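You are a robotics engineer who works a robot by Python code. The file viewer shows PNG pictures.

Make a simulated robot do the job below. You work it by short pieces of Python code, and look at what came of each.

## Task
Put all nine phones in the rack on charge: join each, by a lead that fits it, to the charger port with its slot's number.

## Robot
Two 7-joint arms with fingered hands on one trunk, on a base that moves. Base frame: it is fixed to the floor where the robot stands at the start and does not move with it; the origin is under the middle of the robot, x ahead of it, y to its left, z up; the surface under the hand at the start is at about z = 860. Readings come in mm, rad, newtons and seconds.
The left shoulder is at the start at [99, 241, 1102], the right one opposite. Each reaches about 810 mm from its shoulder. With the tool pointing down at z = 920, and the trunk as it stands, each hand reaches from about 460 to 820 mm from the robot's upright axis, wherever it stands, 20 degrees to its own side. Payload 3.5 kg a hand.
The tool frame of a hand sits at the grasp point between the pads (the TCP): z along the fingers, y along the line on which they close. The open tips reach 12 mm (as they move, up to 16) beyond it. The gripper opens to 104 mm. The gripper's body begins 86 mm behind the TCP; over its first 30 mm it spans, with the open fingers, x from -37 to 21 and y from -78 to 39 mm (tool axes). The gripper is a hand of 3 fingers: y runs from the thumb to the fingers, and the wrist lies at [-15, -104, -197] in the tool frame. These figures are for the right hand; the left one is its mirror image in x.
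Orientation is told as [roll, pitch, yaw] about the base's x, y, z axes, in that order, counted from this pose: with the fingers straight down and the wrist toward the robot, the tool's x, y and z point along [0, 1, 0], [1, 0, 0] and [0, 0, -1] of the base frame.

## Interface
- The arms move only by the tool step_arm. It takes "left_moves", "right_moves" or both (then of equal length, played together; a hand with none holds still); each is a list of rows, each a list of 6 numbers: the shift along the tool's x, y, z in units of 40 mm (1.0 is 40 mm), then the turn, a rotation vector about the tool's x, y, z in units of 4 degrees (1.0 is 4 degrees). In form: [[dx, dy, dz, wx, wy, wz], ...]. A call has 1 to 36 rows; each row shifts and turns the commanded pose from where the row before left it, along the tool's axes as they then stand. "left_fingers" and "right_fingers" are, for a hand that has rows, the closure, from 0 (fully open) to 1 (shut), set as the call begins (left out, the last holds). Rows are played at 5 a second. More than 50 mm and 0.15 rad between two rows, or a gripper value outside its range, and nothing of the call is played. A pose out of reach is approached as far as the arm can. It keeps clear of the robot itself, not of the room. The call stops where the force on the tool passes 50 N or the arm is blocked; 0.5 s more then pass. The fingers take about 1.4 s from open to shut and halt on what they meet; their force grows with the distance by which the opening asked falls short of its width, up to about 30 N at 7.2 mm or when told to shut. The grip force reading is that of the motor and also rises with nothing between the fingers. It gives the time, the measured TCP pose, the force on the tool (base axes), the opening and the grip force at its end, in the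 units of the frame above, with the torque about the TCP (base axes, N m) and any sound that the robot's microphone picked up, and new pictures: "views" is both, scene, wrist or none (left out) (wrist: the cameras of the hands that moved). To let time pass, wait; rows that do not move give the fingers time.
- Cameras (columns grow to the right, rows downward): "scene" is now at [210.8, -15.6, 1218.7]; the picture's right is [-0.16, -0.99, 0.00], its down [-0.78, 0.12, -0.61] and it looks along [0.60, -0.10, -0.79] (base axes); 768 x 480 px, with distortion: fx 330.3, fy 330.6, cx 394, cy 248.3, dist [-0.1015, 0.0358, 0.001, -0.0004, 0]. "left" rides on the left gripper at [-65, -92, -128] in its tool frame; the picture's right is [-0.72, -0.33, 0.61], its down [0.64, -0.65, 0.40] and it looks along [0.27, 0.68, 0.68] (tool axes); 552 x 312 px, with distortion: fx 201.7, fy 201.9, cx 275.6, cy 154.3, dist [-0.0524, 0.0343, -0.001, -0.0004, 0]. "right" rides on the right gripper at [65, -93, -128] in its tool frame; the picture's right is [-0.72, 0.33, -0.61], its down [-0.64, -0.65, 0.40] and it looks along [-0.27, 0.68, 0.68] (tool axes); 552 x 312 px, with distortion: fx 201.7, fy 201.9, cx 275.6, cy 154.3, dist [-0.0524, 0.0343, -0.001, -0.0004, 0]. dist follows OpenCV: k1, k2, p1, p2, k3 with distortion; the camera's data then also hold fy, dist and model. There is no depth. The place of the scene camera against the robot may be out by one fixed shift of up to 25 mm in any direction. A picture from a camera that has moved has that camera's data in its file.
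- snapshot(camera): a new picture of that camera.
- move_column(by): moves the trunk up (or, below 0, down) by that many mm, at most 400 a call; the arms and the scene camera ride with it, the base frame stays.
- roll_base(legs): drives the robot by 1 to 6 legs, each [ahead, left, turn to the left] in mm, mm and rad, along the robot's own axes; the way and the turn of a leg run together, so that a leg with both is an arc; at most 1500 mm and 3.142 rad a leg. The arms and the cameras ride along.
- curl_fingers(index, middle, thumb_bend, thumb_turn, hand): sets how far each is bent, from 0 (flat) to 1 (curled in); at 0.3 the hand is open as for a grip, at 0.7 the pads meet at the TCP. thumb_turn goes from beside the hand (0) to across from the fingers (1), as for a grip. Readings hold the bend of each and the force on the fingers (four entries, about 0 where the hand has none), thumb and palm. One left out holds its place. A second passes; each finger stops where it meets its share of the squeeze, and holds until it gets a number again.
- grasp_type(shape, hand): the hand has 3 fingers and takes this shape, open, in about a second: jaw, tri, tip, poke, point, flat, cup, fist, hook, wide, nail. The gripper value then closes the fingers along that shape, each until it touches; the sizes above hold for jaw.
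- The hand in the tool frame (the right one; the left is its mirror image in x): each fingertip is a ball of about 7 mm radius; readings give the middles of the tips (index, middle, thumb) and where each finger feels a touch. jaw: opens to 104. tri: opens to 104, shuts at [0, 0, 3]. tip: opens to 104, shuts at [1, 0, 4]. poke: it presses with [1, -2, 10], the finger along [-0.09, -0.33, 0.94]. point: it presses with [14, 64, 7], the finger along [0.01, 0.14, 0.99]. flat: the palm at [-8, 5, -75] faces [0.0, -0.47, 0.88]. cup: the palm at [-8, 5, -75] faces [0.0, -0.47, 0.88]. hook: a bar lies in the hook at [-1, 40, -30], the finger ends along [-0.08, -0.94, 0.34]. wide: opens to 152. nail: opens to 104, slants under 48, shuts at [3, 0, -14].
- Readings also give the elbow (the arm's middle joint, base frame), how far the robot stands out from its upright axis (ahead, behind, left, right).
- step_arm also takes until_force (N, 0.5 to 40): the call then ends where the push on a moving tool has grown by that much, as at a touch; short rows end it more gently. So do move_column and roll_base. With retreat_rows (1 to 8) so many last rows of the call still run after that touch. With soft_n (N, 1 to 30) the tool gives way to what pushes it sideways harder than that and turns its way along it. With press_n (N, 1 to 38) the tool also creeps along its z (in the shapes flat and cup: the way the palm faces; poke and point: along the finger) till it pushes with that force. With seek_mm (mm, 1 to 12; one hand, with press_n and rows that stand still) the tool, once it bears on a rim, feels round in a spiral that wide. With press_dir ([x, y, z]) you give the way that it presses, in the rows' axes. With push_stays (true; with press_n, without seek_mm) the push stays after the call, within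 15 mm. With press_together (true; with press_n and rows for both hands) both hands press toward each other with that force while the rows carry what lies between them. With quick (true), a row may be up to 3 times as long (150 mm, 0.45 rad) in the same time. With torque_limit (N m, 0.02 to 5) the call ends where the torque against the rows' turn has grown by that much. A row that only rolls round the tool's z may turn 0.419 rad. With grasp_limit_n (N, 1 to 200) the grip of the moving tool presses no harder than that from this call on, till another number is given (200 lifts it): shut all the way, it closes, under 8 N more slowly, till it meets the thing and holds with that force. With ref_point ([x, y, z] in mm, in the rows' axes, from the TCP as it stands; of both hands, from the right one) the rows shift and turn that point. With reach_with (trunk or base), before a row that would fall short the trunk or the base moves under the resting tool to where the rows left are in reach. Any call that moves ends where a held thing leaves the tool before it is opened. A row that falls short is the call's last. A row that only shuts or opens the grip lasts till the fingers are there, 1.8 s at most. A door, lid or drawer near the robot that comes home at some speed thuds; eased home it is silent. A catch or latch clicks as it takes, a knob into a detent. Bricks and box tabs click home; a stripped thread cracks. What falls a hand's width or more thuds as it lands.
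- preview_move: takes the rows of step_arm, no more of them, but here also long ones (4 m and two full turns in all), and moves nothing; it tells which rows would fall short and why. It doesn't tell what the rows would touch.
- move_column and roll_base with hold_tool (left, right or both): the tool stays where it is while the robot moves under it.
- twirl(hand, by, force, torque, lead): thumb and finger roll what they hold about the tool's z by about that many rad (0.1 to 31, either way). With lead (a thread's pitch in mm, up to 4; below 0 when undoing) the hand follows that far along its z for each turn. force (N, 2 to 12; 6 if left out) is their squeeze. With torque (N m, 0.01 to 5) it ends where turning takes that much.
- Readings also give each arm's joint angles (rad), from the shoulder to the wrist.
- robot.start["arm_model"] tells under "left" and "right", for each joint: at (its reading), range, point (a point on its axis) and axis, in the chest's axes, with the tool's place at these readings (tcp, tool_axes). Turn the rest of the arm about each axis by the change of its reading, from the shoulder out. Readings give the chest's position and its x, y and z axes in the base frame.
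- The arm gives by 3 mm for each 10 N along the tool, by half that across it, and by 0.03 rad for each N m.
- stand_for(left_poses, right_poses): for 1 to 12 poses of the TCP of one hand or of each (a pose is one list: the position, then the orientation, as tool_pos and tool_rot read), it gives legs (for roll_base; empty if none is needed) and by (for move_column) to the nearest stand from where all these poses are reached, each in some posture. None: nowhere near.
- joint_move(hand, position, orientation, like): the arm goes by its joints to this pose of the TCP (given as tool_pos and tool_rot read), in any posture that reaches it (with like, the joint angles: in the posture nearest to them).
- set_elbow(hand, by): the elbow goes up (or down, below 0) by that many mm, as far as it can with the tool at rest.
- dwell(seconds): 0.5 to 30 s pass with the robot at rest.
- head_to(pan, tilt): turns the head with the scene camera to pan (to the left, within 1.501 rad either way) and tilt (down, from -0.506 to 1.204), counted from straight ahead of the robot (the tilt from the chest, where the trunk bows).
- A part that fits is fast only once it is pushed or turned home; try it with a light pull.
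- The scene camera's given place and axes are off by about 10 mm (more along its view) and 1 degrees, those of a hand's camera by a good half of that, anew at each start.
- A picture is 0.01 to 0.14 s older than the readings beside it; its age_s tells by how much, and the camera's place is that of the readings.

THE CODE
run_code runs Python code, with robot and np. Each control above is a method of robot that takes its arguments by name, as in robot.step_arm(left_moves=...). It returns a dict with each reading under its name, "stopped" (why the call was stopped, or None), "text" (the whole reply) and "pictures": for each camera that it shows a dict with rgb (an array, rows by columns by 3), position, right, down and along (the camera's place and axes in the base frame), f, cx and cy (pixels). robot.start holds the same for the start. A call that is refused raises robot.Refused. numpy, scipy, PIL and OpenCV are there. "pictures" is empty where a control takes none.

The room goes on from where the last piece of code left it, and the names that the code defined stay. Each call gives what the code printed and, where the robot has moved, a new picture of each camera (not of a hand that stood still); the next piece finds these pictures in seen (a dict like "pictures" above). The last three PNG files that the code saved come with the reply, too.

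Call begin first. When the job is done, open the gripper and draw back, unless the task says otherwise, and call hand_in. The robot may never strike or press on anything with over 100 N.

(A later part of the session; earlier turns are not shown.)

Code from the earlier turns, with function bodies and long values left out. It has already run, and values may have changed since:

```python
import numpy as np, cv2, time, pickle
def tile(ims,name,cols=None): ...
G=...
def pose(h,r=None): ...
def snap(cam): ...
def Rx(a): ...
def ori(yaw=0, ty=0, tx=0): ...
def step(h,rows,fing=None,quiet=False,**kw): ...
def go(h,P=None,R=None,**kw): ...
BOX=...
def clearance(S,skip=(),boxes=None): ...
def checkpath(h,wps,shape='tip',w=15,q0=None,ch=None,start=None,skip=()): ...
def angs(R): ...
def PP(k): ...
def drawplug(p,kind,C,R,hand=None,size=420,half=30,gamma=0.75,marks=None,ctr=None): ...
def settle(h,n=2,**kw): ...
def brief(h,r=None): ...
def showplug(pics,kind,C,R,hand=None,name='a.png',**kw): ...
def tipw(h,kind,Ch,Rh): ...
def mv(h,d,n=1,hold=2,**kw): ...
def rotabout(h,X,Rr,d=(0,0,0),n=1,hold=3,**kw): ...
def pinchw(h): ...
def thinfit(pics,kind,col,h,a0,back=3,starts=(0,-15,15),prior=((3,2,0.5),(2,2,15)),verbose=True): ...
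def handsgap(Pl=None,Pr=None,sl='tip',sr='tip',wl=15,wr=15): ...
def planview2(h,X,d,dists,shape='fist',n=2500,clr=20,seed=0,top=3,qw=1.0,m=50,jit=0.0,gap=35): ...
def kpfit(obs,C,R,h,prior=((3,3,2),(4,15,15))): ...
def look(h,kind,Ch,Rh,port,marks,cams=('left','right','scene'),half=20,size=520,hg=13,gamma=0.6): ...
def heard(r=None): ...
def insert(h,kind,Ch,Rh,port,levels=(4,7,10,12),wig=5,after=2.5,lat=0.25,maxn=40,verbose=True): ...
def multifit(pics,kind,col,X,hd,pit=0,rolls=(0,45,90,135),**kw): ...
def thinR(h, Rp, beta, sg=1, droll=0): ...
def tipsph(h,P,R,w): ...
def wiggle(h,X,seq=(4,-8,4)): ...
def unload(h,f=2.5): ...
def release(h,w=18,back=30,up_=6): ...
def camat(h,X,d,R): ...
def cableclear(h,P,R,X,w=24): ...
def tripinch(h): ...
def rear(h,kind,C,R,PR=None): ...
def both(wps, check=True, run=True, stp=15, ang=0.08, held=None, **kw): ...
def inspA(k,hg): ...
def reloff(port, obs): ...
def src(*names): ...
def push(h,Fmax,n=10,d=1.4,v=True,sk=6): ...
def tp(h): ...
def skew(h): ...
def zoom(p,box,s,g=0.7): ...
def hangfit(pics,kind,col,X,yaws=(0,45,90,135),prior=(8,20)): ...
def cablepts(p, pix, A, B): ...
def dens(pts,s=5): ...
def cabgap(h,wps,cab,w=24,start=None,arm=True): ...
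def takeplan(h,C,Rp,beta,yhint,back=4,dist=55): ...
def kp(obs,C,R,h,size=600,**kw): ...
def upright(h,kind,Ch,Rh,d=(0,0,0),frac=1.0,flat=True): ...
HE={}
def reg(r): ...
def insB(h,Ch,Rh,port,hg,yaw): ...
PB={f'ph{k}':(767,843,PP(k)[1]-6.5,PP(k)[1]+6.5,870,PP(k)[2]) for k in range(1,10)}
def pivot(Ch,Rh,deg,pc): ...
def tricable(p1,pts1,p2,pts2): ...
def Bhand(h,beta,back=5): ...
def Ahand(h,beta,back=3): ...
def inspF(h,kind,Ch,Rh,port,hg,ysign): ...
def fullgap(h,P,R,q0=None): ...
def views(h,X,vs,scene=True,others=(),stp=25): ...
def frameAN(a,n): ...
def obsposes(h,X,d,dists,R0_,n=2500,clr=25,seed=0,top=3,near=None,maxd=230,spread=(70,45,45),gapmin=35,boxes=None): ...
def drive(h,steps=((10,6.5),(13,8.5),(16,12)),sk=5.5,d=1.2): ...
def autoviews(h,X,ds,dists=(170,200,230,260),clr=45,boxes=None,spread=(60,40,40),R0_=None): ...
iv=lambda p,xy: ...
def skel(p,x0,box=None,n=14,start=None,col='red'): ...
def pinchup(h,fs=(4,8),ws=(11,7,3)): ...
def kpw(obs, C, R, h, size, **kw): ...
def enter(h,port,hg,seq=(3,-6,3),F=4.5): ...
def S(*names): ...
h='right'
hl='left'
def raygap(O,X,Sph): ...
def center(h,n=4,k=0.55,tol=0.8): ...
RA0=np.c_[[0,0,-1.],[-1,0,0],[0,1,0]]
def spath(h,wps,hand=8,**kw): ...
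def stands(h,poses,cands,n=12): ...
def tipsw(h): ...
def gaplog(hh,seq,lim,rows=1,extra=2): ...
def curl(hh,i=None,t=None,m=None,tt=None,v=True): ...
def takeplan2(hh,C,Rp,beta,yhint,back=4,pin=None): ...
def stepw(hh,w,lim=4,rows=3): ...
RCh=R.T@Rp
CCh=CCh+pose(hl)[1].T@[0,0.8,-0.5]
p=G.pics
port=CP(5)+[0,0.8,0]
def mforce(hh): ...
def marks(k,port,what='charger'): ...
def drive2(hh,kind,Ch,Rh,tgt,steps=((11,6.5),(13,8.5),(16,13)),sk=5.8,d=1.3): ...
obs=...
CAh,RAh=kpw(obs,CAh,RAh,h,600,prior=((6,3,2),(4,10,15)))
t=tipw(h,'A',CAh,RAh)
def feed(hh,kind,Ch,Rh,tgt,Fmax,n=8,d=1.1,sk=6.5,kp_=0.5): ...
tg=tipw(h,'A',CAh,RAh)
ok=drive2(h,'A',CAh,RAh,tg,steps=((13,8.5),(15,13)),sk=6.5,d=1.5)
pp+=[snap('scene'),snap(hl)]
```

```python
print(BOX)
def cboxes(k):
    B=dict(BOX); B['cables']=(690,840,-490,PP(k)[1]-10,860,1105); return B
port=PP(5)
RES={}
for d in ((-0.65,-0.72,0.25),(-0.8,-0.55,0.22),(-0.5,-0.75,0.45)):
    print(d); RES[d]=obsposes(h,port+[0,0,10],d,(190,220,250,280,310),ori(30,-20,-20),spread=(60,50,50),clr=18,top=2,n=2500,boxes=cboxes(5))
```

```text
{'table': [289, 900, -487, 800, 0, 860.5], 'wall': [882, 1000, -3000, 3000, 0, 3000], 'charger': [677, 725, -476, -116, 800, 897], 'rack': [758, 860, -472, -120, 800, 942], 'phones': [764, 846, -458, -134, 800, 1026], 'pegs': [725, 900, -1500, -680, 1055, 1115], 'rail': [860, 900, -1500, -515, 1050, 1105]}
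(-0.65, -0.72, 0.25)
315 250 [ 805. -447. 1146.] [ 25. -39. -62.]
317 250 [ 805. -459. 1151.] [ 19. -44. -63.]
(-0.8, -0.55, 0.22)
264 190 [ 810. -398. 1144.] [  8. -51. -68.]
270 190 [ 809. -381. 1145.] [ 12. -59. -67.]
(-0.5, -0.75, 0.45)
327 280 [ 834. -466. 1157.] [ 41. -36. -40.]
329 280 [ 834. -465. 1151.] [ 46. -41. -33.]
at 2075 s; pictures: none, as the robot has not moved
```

```python
_,_,Po,Ro=RES[(-0.8,-0.55,0.22)][0]; Po=Po+[0,-12,5]
BOX['cables']=cboxes(5)['cables']
try: 
    wps=[((590,-400,1100),ori(45,-40,-25)),((700,-415,1170),Ro),(Po,Ro)]; print(checkpath(h,wps),fullgap(h,Po,Ro),Po+Ro@HE[h][0])
    spath(h,wps,stp=20,until_force=4)
finally: BOX.pop('cables')
Rt=ori(-90,36,0); Pt=np.array([795,-288,1080.]); print(checkpath(hl,[(Pt,Rt)]),fullgap(hl,Pt,Rt))
spath(hl,[(Pt,Rt)],stp=8,ang=0.06,until_force=3); settle(hl,3); tp(hl)
pC=[snap(hl),snap(h),snap('scene')]; G.shift={}
showplug(pC,'C',CCh,RCh,hl,half=22,size=600,gamma=0.7)
```

```text
{'hand': (19.1, 'cables', 15), 'arm': (62.5, 'cables', 13), 'err': np.float64(0.0), 'jump': np.float64(0.13), 'q': array([ 1.72,  0.28, -1.31,  1.34, -0.12, -0.69,  0.52])} (79.0, np.float64(0.3)) [ 652.55 -412.29 1081.02]
t2091 r P[ 812.8 -409.1 1151.7] F[0.7 0.3 0. ] w18.0 ff(0.0, 0.0, 0.0) err 3.5 mm 0.5 deg
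{'hand': (51.2, 'phones', 28), 'arm': (148.9, 'wall', 13), 'err': np.float64(0.2), 'jump': np.float64(0.23), 'q': array([ 1.97,  0.14, -1.19,  0.44,  1.77, -1.19, -1.52])} (37.0, np.float64(0.3))
t2095 l P[ 795.  -287.8 1080.3] F[-0.5  0.2 -0.8] w2.6 ff(6.1, 0.1, 6.2) err 0.4 mm 0.5 deg
left tip [0.7, 1.0, 0.69, 1.0] [[-2.4, 7.0, 3.9], [8.9, -2.9, -58.4], [-0.1, -6.7, 2.1]] 2.6 [6.2, 6.2] [[-1.8, 4.1, 2.2], None, [0.0, -2.9, 2.2]]
at 2096 s; pictures: scene, right, left, a.png
```

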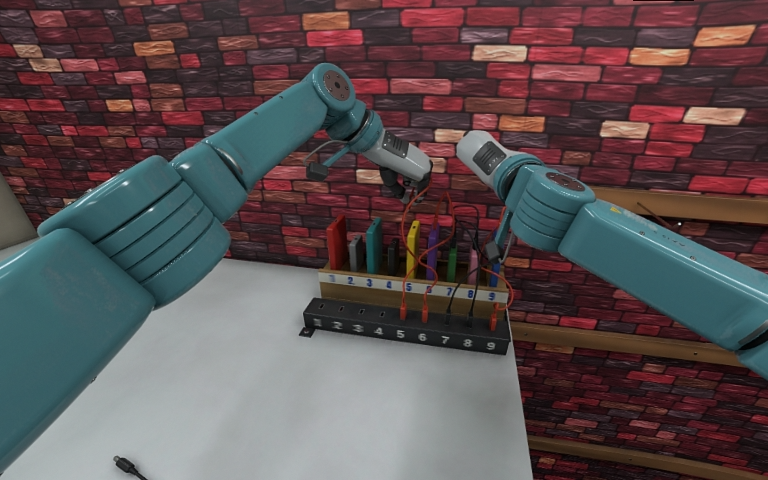

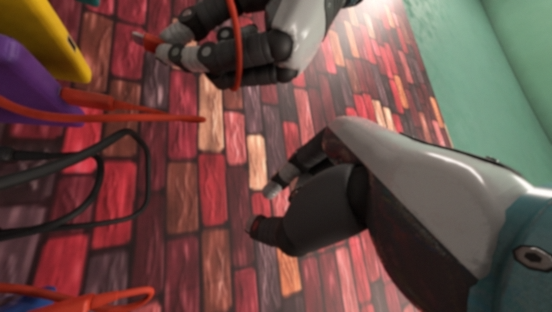

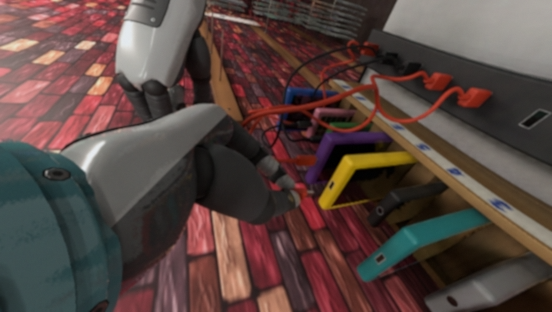

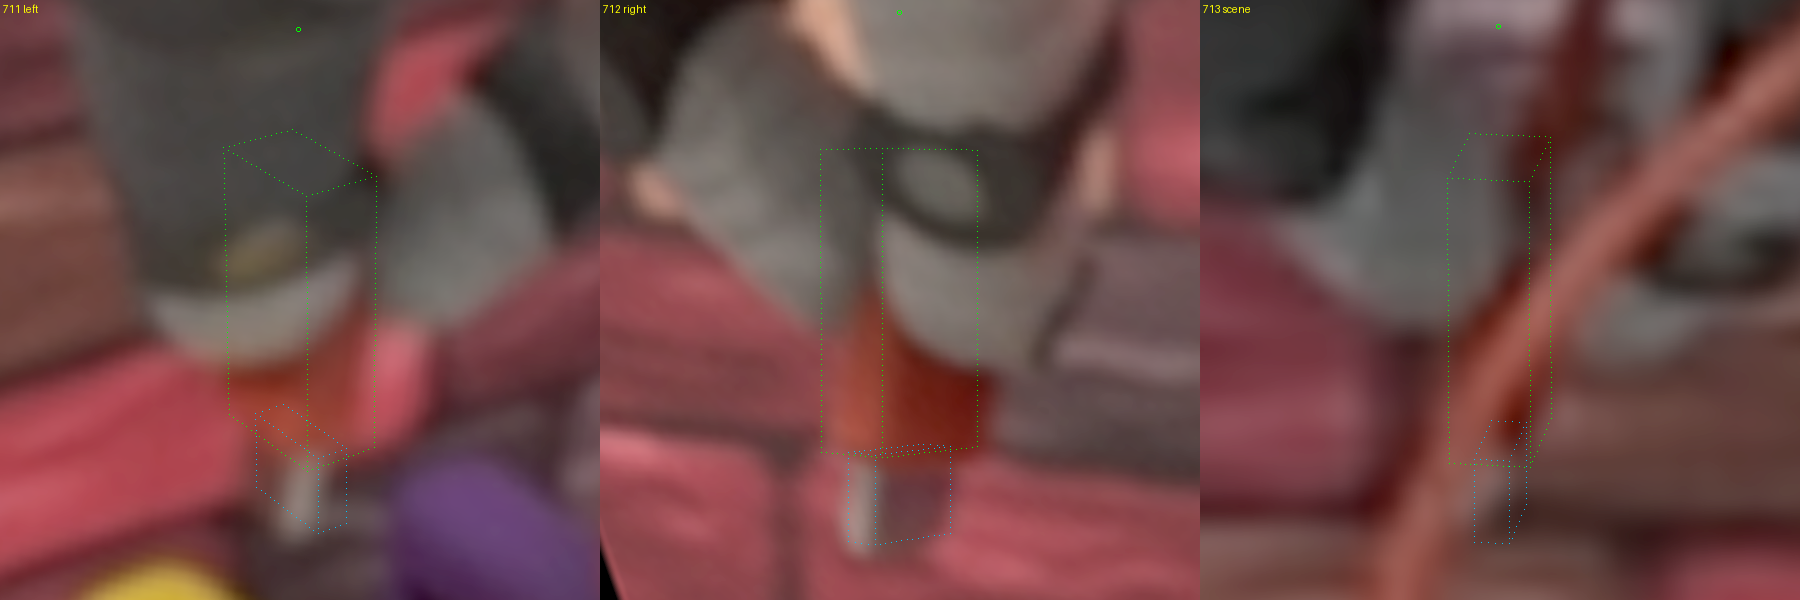

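```python
obs=[(p[711],(293,538),(17.5,-4.2,0)),(p[711],(308,457),(11,-4.2,0)),(p[711],(350,458),(11,-5.25,-3)),(p[711],(208,410),(11,5.25,3)),
(p[712],(258,553),(17.5,-4.2,0)),(p[712],(268,462),(11,-4.2,0)),(p[712],(230,455),(11,-5.25,3)),(p[712],(385,457),(11,5.25,-3)),
(p[713],(272,525),(17.5,-4.2,0)),(p[713],(365,95),(-16,0,0)),(p[713],(382,30),(-21,0,0))]
C1,R1=kpw(obs,CCh,RCh,hl,600,prior=((3,3,3),(6,20,20)))
showplug(pC,'C',C1,R1,hl,half=22,size=600,gamma=0.7)
P,R=inspF(hl,'C',C1,R1,port,6,-1); print(P,angs(R),checkpath(hl,[(P,R)]),fullgap(hl,P,R)); print(clearance(tipsph(hl,P-[0,0,12],R,6),boxes=PB))
```

```text
kp change [  0.6  -1.4  -1.4  -0.2 -11.5  -1.9] rms 0.12 C [-1.7 -0.9  8.4] a [-0.549, -0.202, 0.811]
world axes [[0.029, 0.195, -0.98], [-1.0, 0.001, -0.029], [-0.004, 0.981, 0.195]]
[ 801.45 -295.26 1055.42] [-82.06  33.32 -14.02] {'hand': (27.5, 'phones', 36), 'arm': (137.2, 'wall', 13), 'err': np.float64(0.2), 'jump': np.float64(0.05), 'q': array([ 1.87,  0.16, -1.06,  0.41,  1.86, -1.13, -1.58])} (56.3, np.float64(0.1))
(6.4, 'ph5', 47)
at 2096 s; pictures: a.png
```

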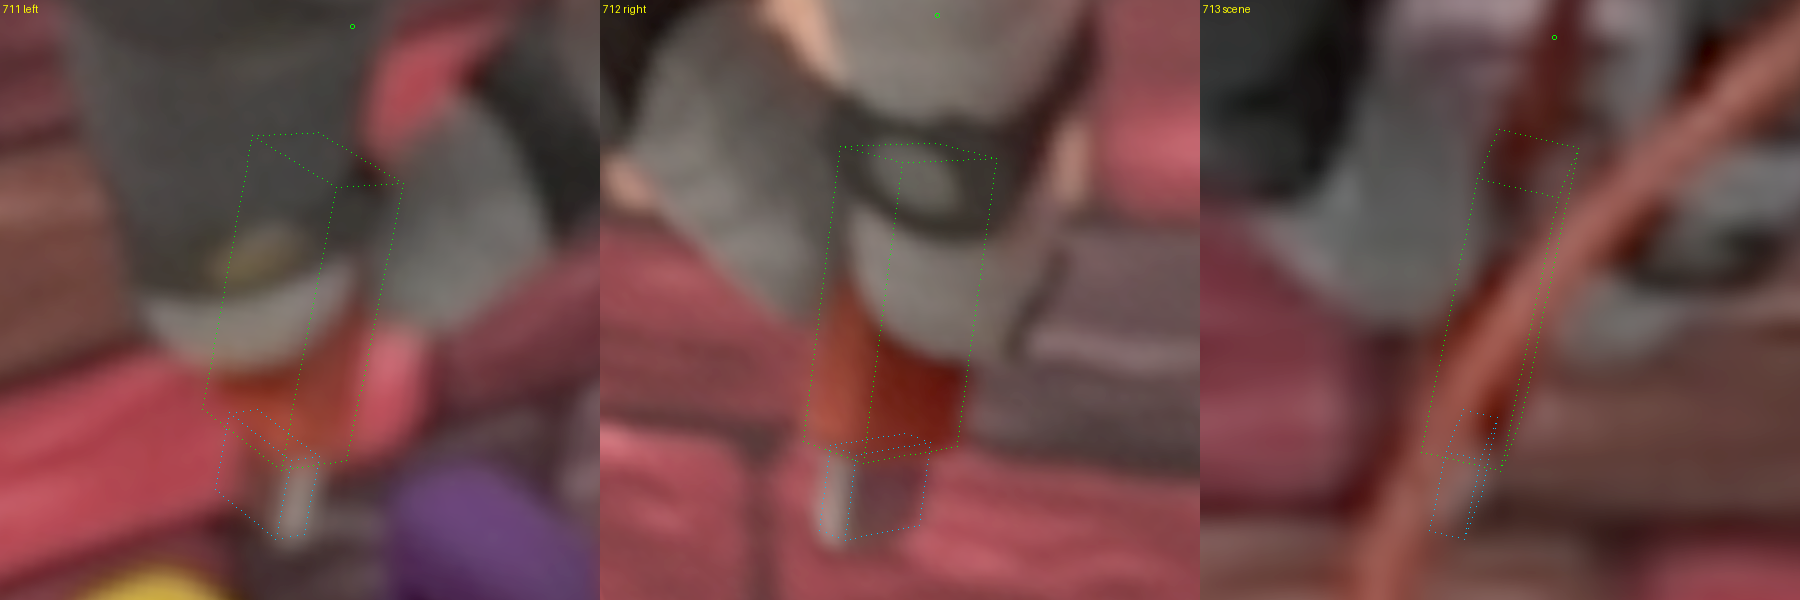

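```python
CCh,RCh=C1,R1; port=PP(5)+[0,0.3,0]
P,R=inspF(hl,'C',CCh,RCh,port,5,-1)
go(hl,P+[0,0,5],R,stp=5,ang=0.05,until_force=2.5); settle(hl,2); mv(hl,P-pose(hl)[0],n=2,hold=3); tp(hl)
pp=look(hl,'C',CCh,RCh,port,marks(5,port,'phone'),size=600,hg=10,half=20)
```

```text
t2097 l P[ 801.4 -295.7 1060.2] F[-0.3  0.  -0.5] w2.6 ff(6.2, 0.0, 6.2) err 1.1 mm 0.3 deg
left tip [0.7, 1.0, 0.69, 1.0] [[-2.4, 7.0, 3.9], [8.9, -2.9, -58.4], [-0.1, -6.7, 2.1]] 2.6 [6.2, 6.2] [[-0.8, 4.3, 2.7], None, [0.4, -3.5, 2.8]]
ids [714, 715, 716] tip-port [-0.19 -0.62  4.17]
at 2099 s; pictures: scene, left, a.png
```

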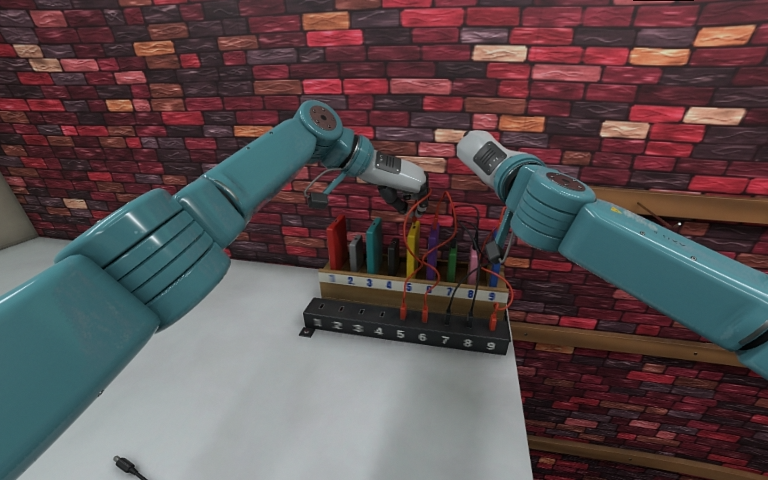

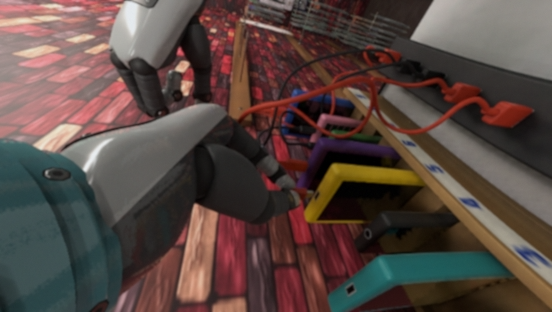

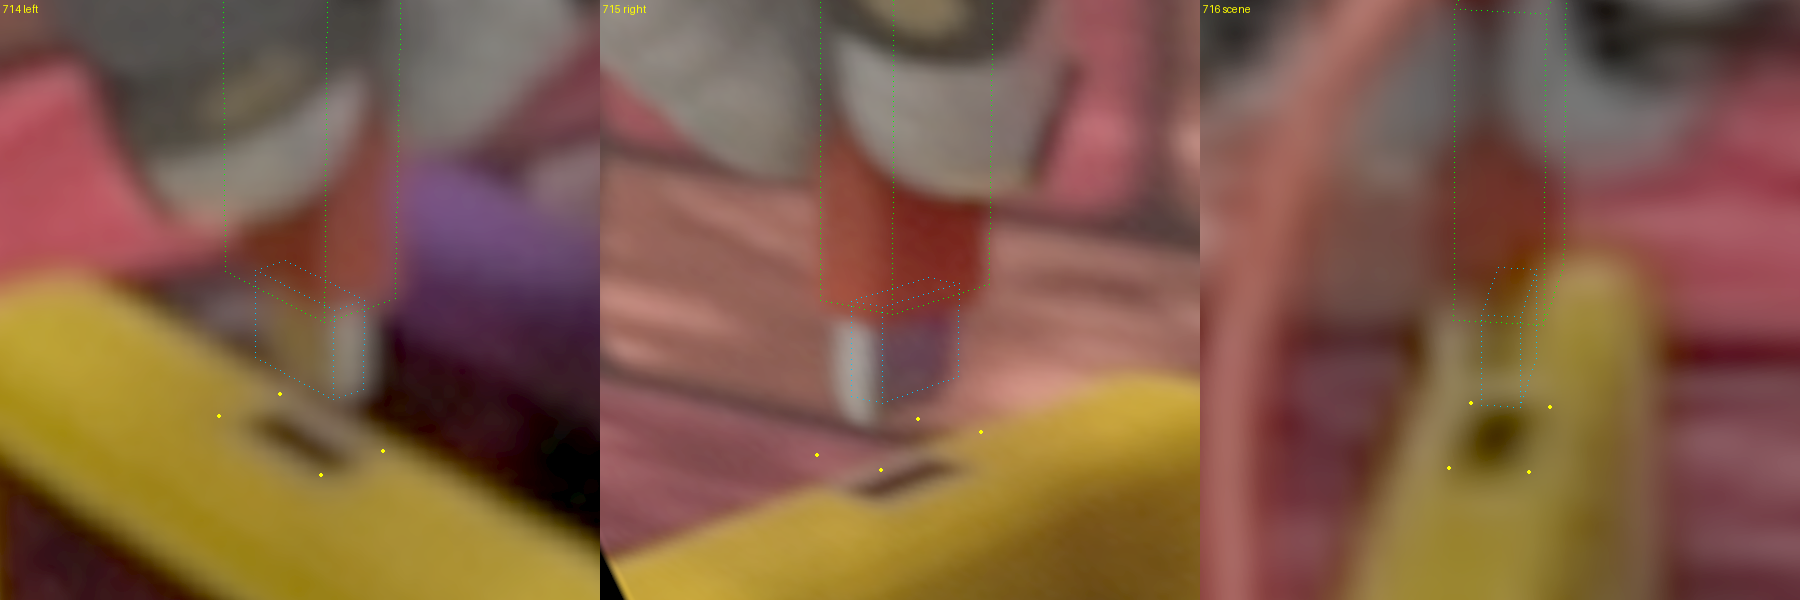

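```python
tg=tipw(hl,'C',CCh,RCh)+[1.5,0.3,0]; tg[2]=port[2]
mv(hl,(1.2,0.3,-1),hold=3)
ok=feed(hl,'C',CCh,RCh,tg,3.6,n=8,d=1.1,sk=5)
pp=look(hl,'C',CCh,RCh,port,marks(5,port,'phone'),size=600,hg=10,half=20); tp(hl)
```

```text
(-0.8,-1.3,1.4) F(-0.5,0.1,-0.1) sk-2.3 | (0.3,0.3,1.7) F(-0.1,-0.2,-0.1) sk-2.3 | (-0.1,0.5,-1.4) F(-0.1,-0.1,0.8) sk-3.9 | (-0.3,0.5,-1.8) F(-0.2,-0.3,1.4) sk-3.9 | (-0.3,0.5,-1.9) F(-0.2,-0.4,1.6) sk-3.9 | (-0.3,0.8,-2.2) F(-0.2,-0.5,1.8) sk-3.9 | (-1.0,1.2,-2.4) F(-0.1,-0.4,3.1) sk-3.9 | (-0.6,1.2,-2.7) F(-0.3,-0.3,3.8) sk-3.9 grip [6.8, 6.4] 
ids [717, 718, 719] tip-port [ 0.72  0.84 -2.72]
left tip [0.7, 1.0, 0.69, 1.0] [[-2.4, 7.0, 3.9], [8.9, -2.9, -58.4], [1.5, -7.2, 2.2]] 2.3 [6.8, 6.4] [[-1.3, 4.4, 3.0], None, [0.1, -2.8, 2.8]]
at 2107 s; pictures: scene, left, a.png
```

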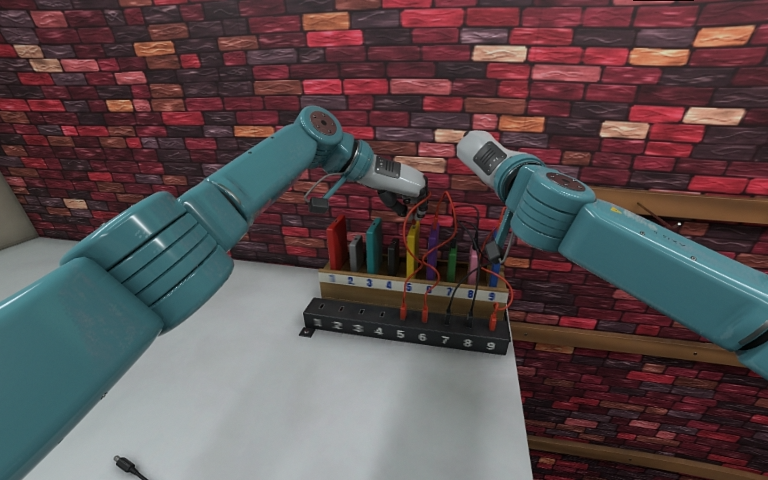

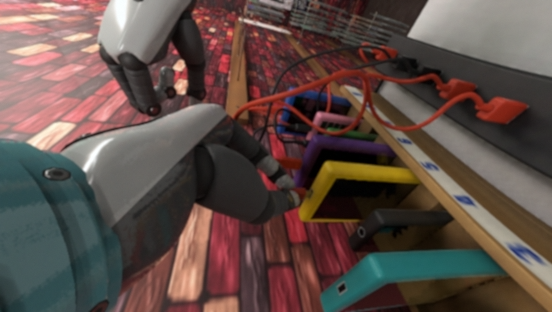

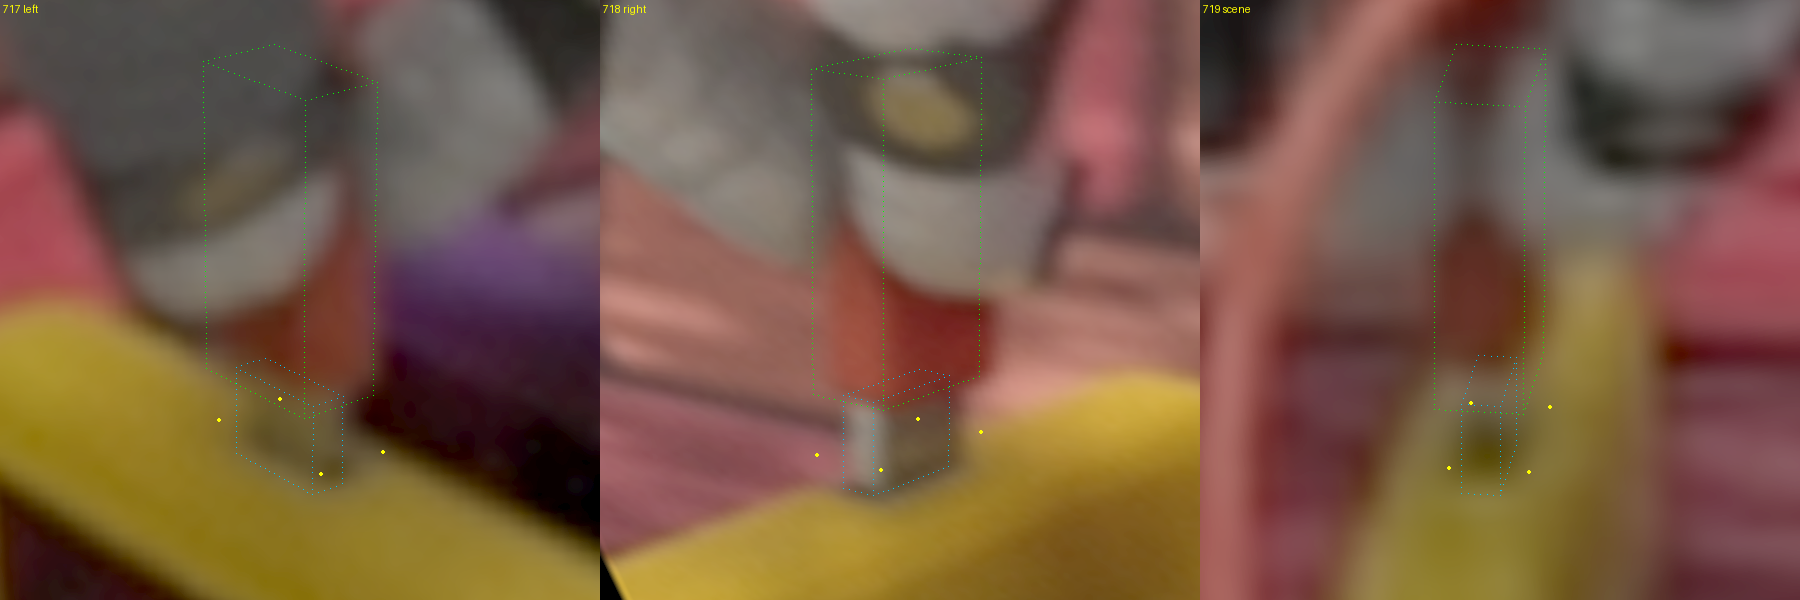

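```python
X=tipw(hl,'C',CCh,RCh)
ok=wiggle(hl,X,seq=(3,-6,3))
ok=ok or feed(hl,'C',CCh,RCh,tg+[0,0.4,0],4.8,n=4,d=1.1,sk=5.5)
pp=look(hl,'C',CCh,RCh,port,marks(5,port,'phone'),size=600,hg=10,half=20); tp(hl)
```

```text
w+3 z1046.7 F(-0.7,-0.2,4.0) | w-6 z1044.3 F(-0.7,-0.4,4.4) | w+3 z1044.3 F(0.2,0.7,4.5)
(-0.1,0.1,-4.5) F(-0.8,-0.3,4.8) sk-4.2 | (-0.9,-0.0,-5.1) F(-0.4,-0.6,5.7) sk-4.2 grip [7.2, 7.1] 
ids [720, 721, 722] tip-port [ 0.45  0.04 -5.12]
left tip [0.7, 1.0, 0.69, 1.0] [[-2.4, 7.0, 3.9], [8.9, -2.9, -58.4], [1.8, -6.9, 2.5]] 2.3 [7.2, 7.1] [[-0.5, 4.5, 3.0], None, [0.9, -2.5, 2.1]]
at 2112 s; pictures: scene, a.png
```

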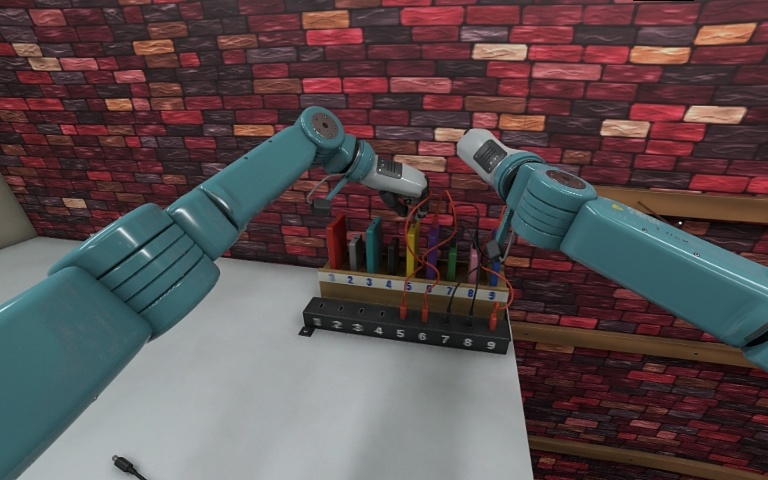

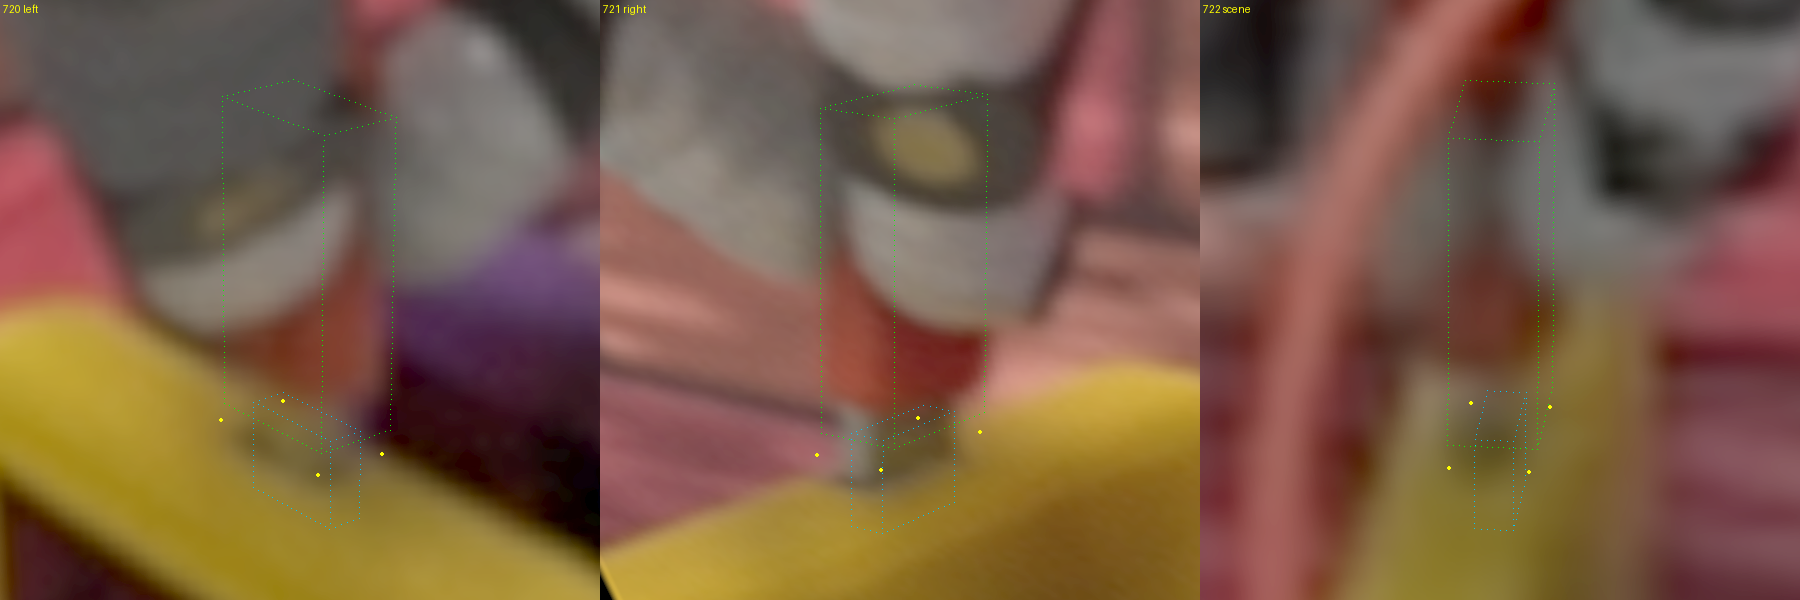

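```python
ok=drive2(hl,'C',CCh,RCh,tg+[-0.3,0.4,0],steps=((11,6.5),(13,8.0)),sk=6.2,d=1.2); print(ok); tp(hl)
pp=look(hl,'C',CCh,RCh,port,marks(5,port,'phone'),size=600,hg=10,half=20)
```

```text
(-0.3,-1.4,-5.7) F(-1.4,0.2,6.3) sk-4.4 | (0.4,-1.4,-7.3) F(-1.6,-0.5,8.0) sk-4.4 grip [10.3, 10.3] 
(-0.5,-0.2,-6.9) F(-2.1,-1.1,7.9) sk-4.9 | (-0.5,-0.3,-7.1) F(-2.1,-1.0,9.1) sk-4.9 grip [12.8, 12.9] 
False
left tip [0.68, 1.0, 0.71, 1.0] [[-1.8, 8.0, 4.7], [8.9, -2.9, -58.4], [3.1, -5.3, 2.3]] 0.9 [12.8, 12.9] [[0.5, 5.2, 3.6], None, [2.0, -2.4, 1.1]]
ids [723, 724, 725] tip-port [ 0.5  -0.21 -7.11]
at 2117 s; pictures: scene, a.png
```

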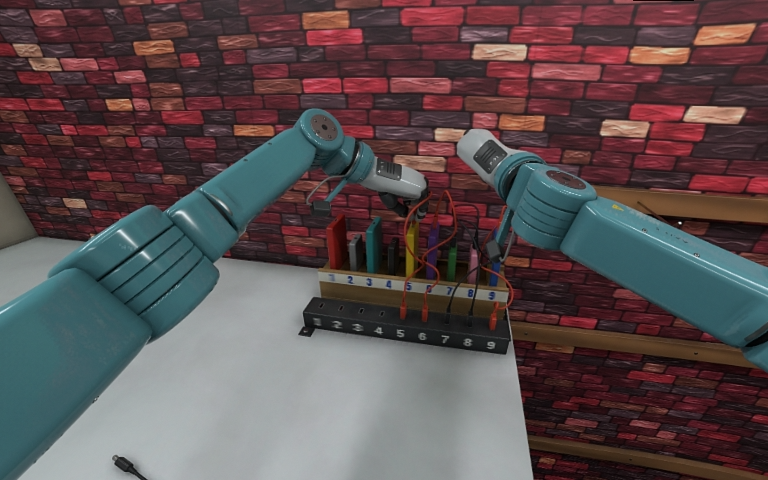

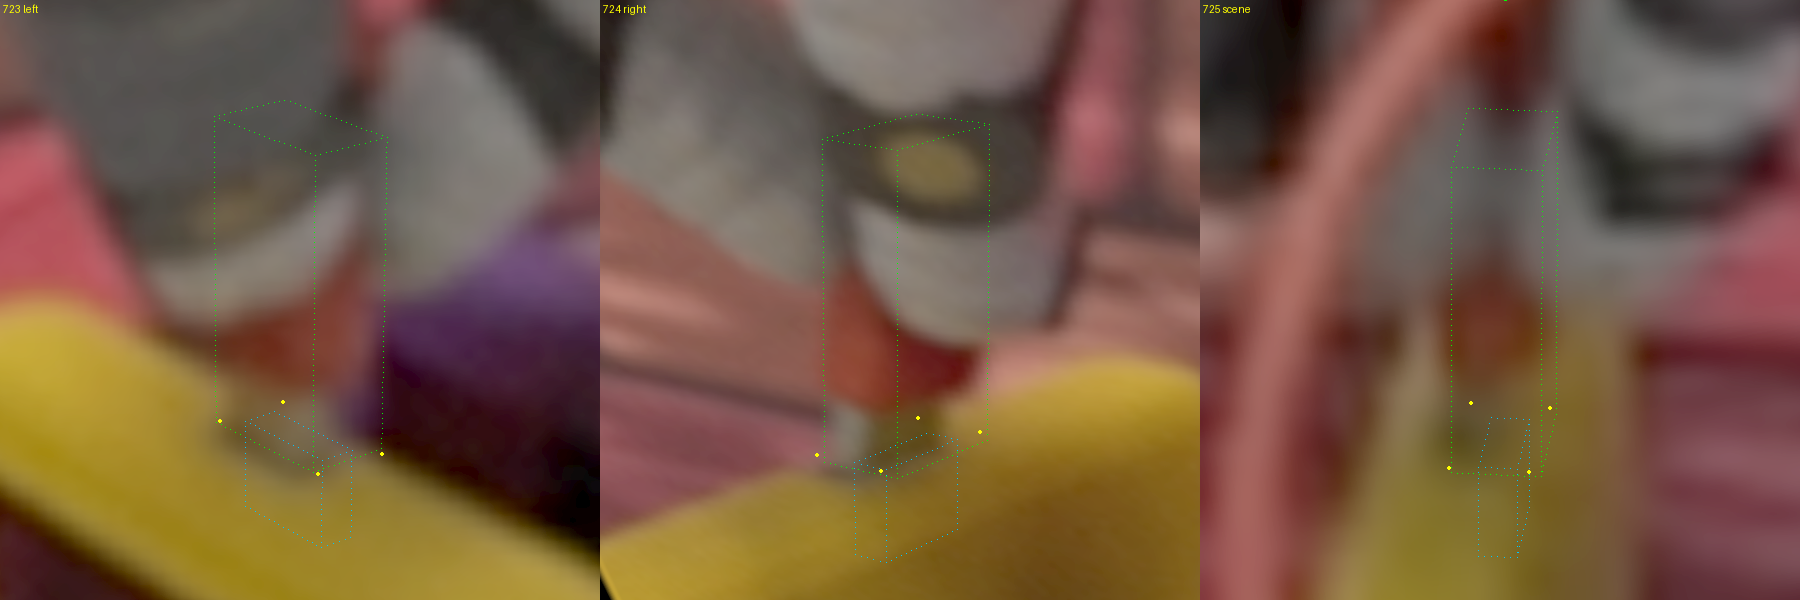

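```python
X=port+[0,1,-4]
for i in range(2):
    rotabout(hl,X,Rx(-3.5),n=2); ok=bool(heard()); print(brief(hl),'sk %.1f'%skew(hl),heard())
tg=tipw(hl,'C',CCh,RCh); tg[2]=port[2]
ok=ok or drive2(hl,'C',CCh,RCh,tg,steps=((15,12.5),),sk=7,d=1.3); print(ok); tp(hl)
pp=look(hl,'C',CCh,RCh,port,marks(5,port,'phone'),size=600,hg=10,half=20)
```

```text
t2118 l P[ 801.  -293.8 1041.7] F[-2.5 -1.3  9.7] w0.7 ff(13.1, 0.1, 12.8) sk -5.5 []
t2120 l P[ 801.1 -292.2 1042.1] F[-2.6 -0.2  7.8] w0.7 ff(13.0, 0.1, 12.5) sk -5.5 []
skew -11.2
left tip [0.71, 1.0, 0.74, 1.0] [[-1.5, 3.8, 2.3], [8.6, -2.1, -57.5], [9.7, 3.2, -2.0]] 0.0 [20.8, 20.0] [[1.9, 6.6, 8.6], None, [6.5, 4.3, 2.8]]
False
left tip [0.71, 1.0, 0.74, 1.0] [[-1.5, 3.8, 2.3], [8.6, -2.1, -57.5], [9.7, 3.2, -2.0]] 0.0 [20.8, 20.0] [[1.9, 6.6, 8.6], None, [6.5, 4.3, 2.8]]
ids [726, 727, 728] tip-port [  1.03   0.58 -13.07]
at 2121 s; pictures: scene, left, a.png
```

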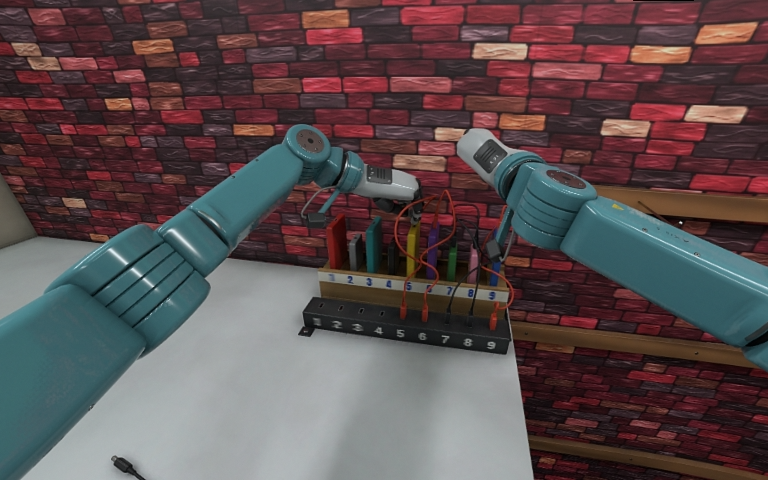

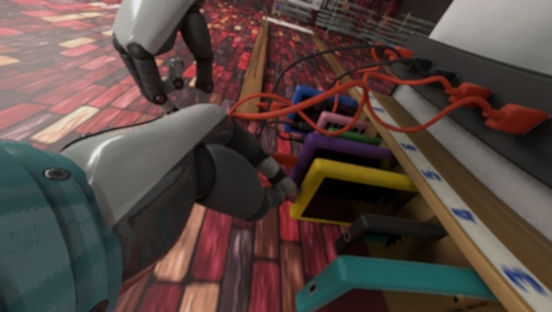

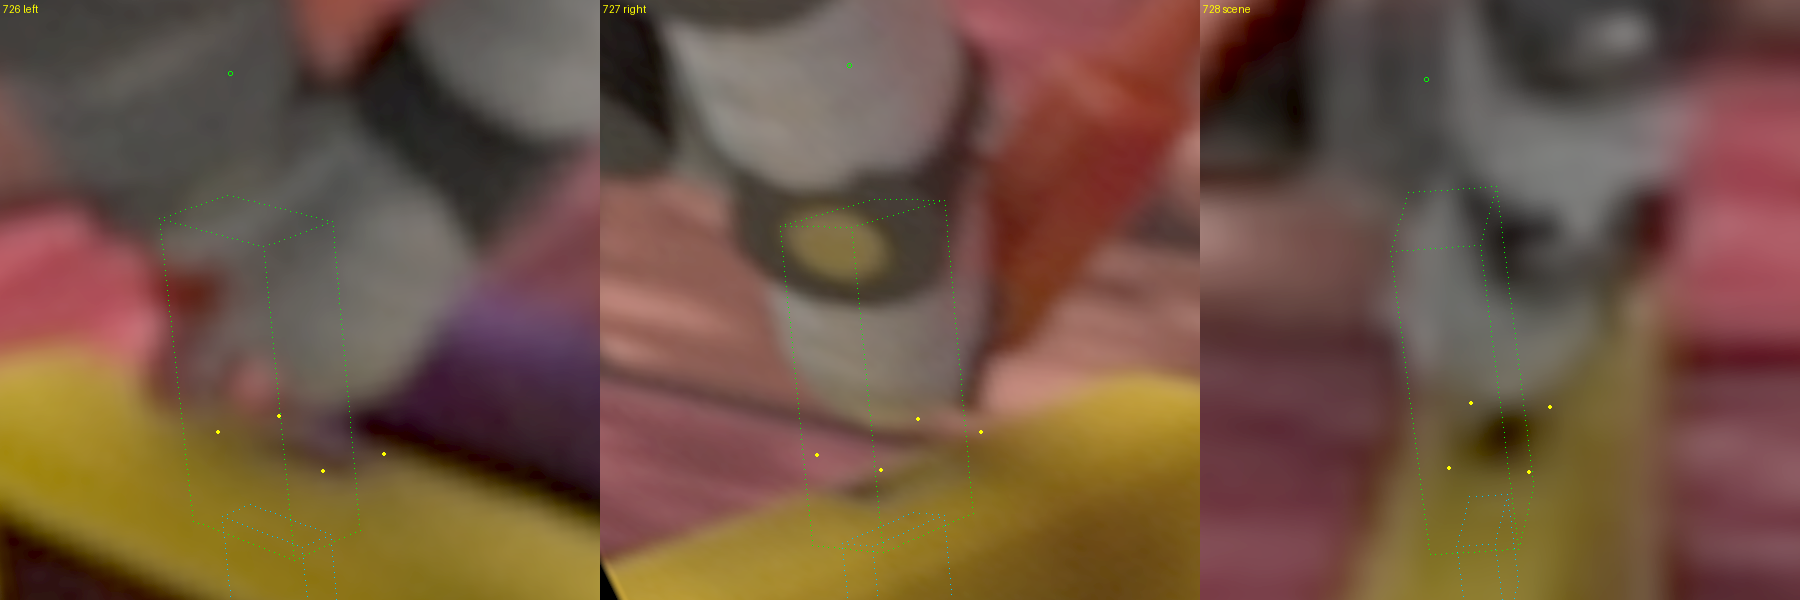

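```python
step(hl,[[0]*6]*3,fing=1.0,grasp_limit_n=9,quiet=True); tp(hl)
mv(hl,(-6,0,22),n=4,hold=2,until_force=3); tp(hl)
pp=[snap(hl),snap(h),snap('scene')]
X=pose(hl)[0]
tile([drawplug(q,None,X,np.eye(3),None,half=50,size=600,gamma=0.7) for q in pp],'a.png',3)
```

```text
left tip [0.71, 1.0, 0.73, 1.0] [[-3.0, 3.1, 3.2], [9.3, -2.5, -57.7], [7.9, 2.2, -0.6]] 0.0 [13.3, 12.2] [[1.1, 5.9, 8.1], None, [4.4, 3.4, 3.2]]
left tip [0.7, 0.99, 0.71, 1.0] [[-2.2, 4.3, 3.8], [8.6, -3.2, -57.8], [2.0, -3.2, 1.9]] 0.0 [5.9, 3.7] [[3.5, 4.6, 8.3], None, [2.5, 0.8, 4.2]]
at 2123 s; pictures: scene, left, a.png
```

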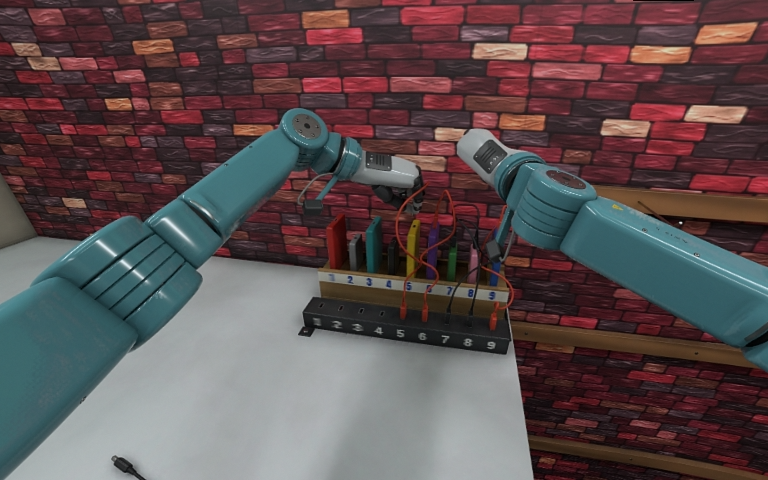

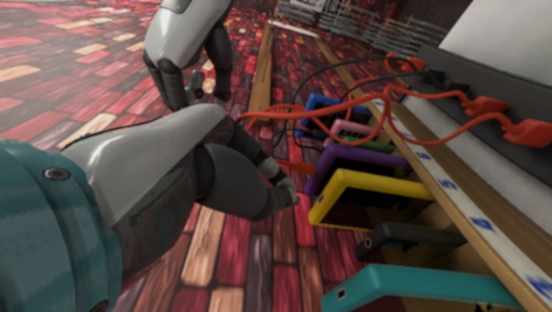

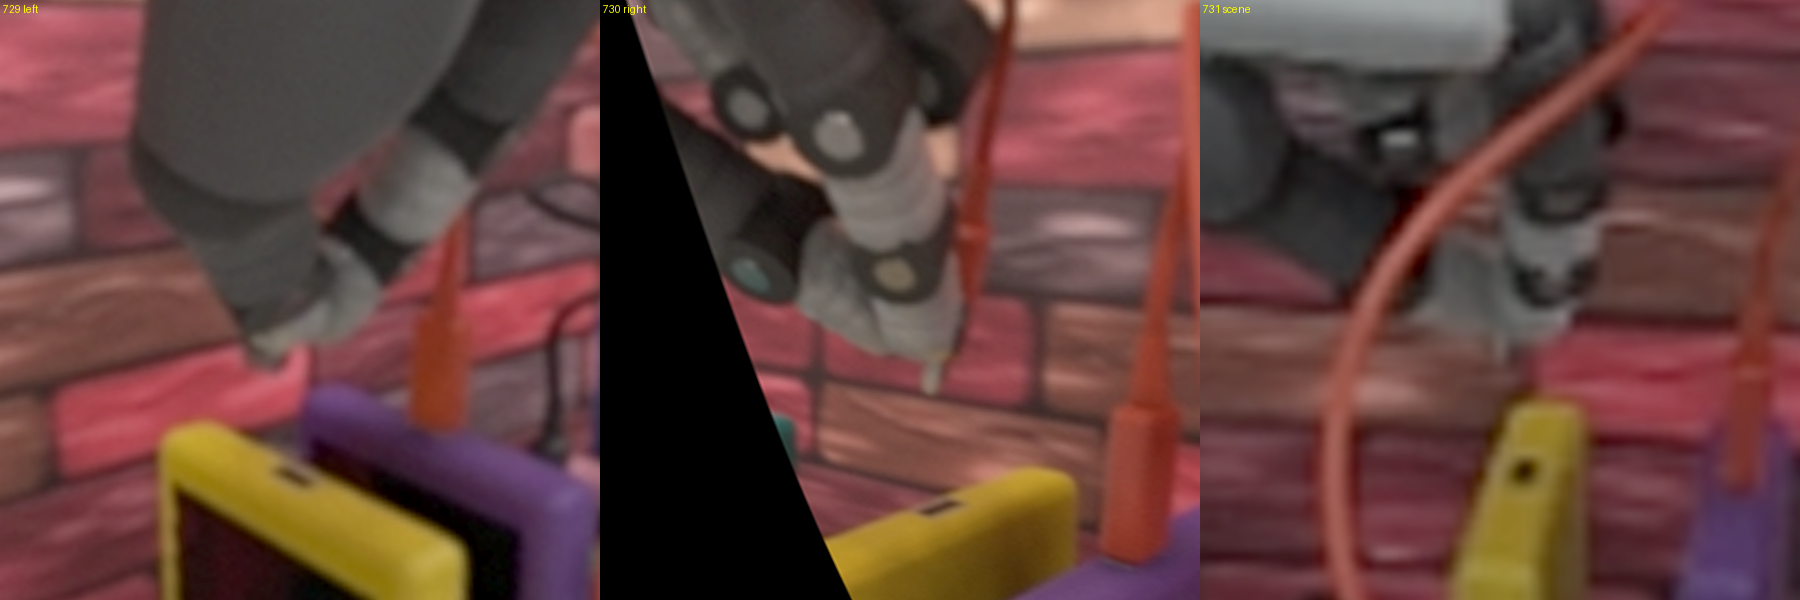

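```python
R=pose(hl)[1]
spath(hl,[((770,-280,1085),R),((665,-240,1085),ori(-80,35,-8))],stp=5,ang=0.04); tp(hl)
spath(h,[((720,-430,1175),Ro),((600,-450,1110),ori(45,-30,-15))],stp=18); tp(hl)
pp=[snap(hl),snap(h),snap('scene')]
tile([zoom(pp[2],(330,170,490,340),4),zoom(pp[1],(100,20,340,200),3.7)],'a.png',2)
```

```text
t2130 l P[ 664.3 -239.5 1085. ] F[-0.2 -0.1  0. ] w0.0 ff(5.6, 0.0, 3.7) err 0.9 mm 0.4 deg
left tip [0.7, 0.99, 0.7, 1.0] [[-2.2, 4.3, 3.8], [9.4, -3.6, -56.0], [0.4, -2.7, 2.2]] 0.0 [5.6, 3.7] [[3.2, 4.8, 8.4], None, [2.3, 2.2, 5.6]]
t2134 r P[ 599.2 -450.5 1110.8] F[ 0.2 -0.3  0.3] w18.0 ff(0.1, 0.0, 0.0) err 1.3 mm 0.5 deg
left tip [0.7, 0.99, 0.7, 1.0] [[-2.2, 4.3, 3.8], [9.4, -3.6, -56.0], [0.4, -2.7, 2.2]] 0.0 [5.5, 3.6] [[3.0, 4.7, 9.3], None, [1.5, 2.2, 6.1]]
at 2134 s; pictures: scene, right, left, a.png
```

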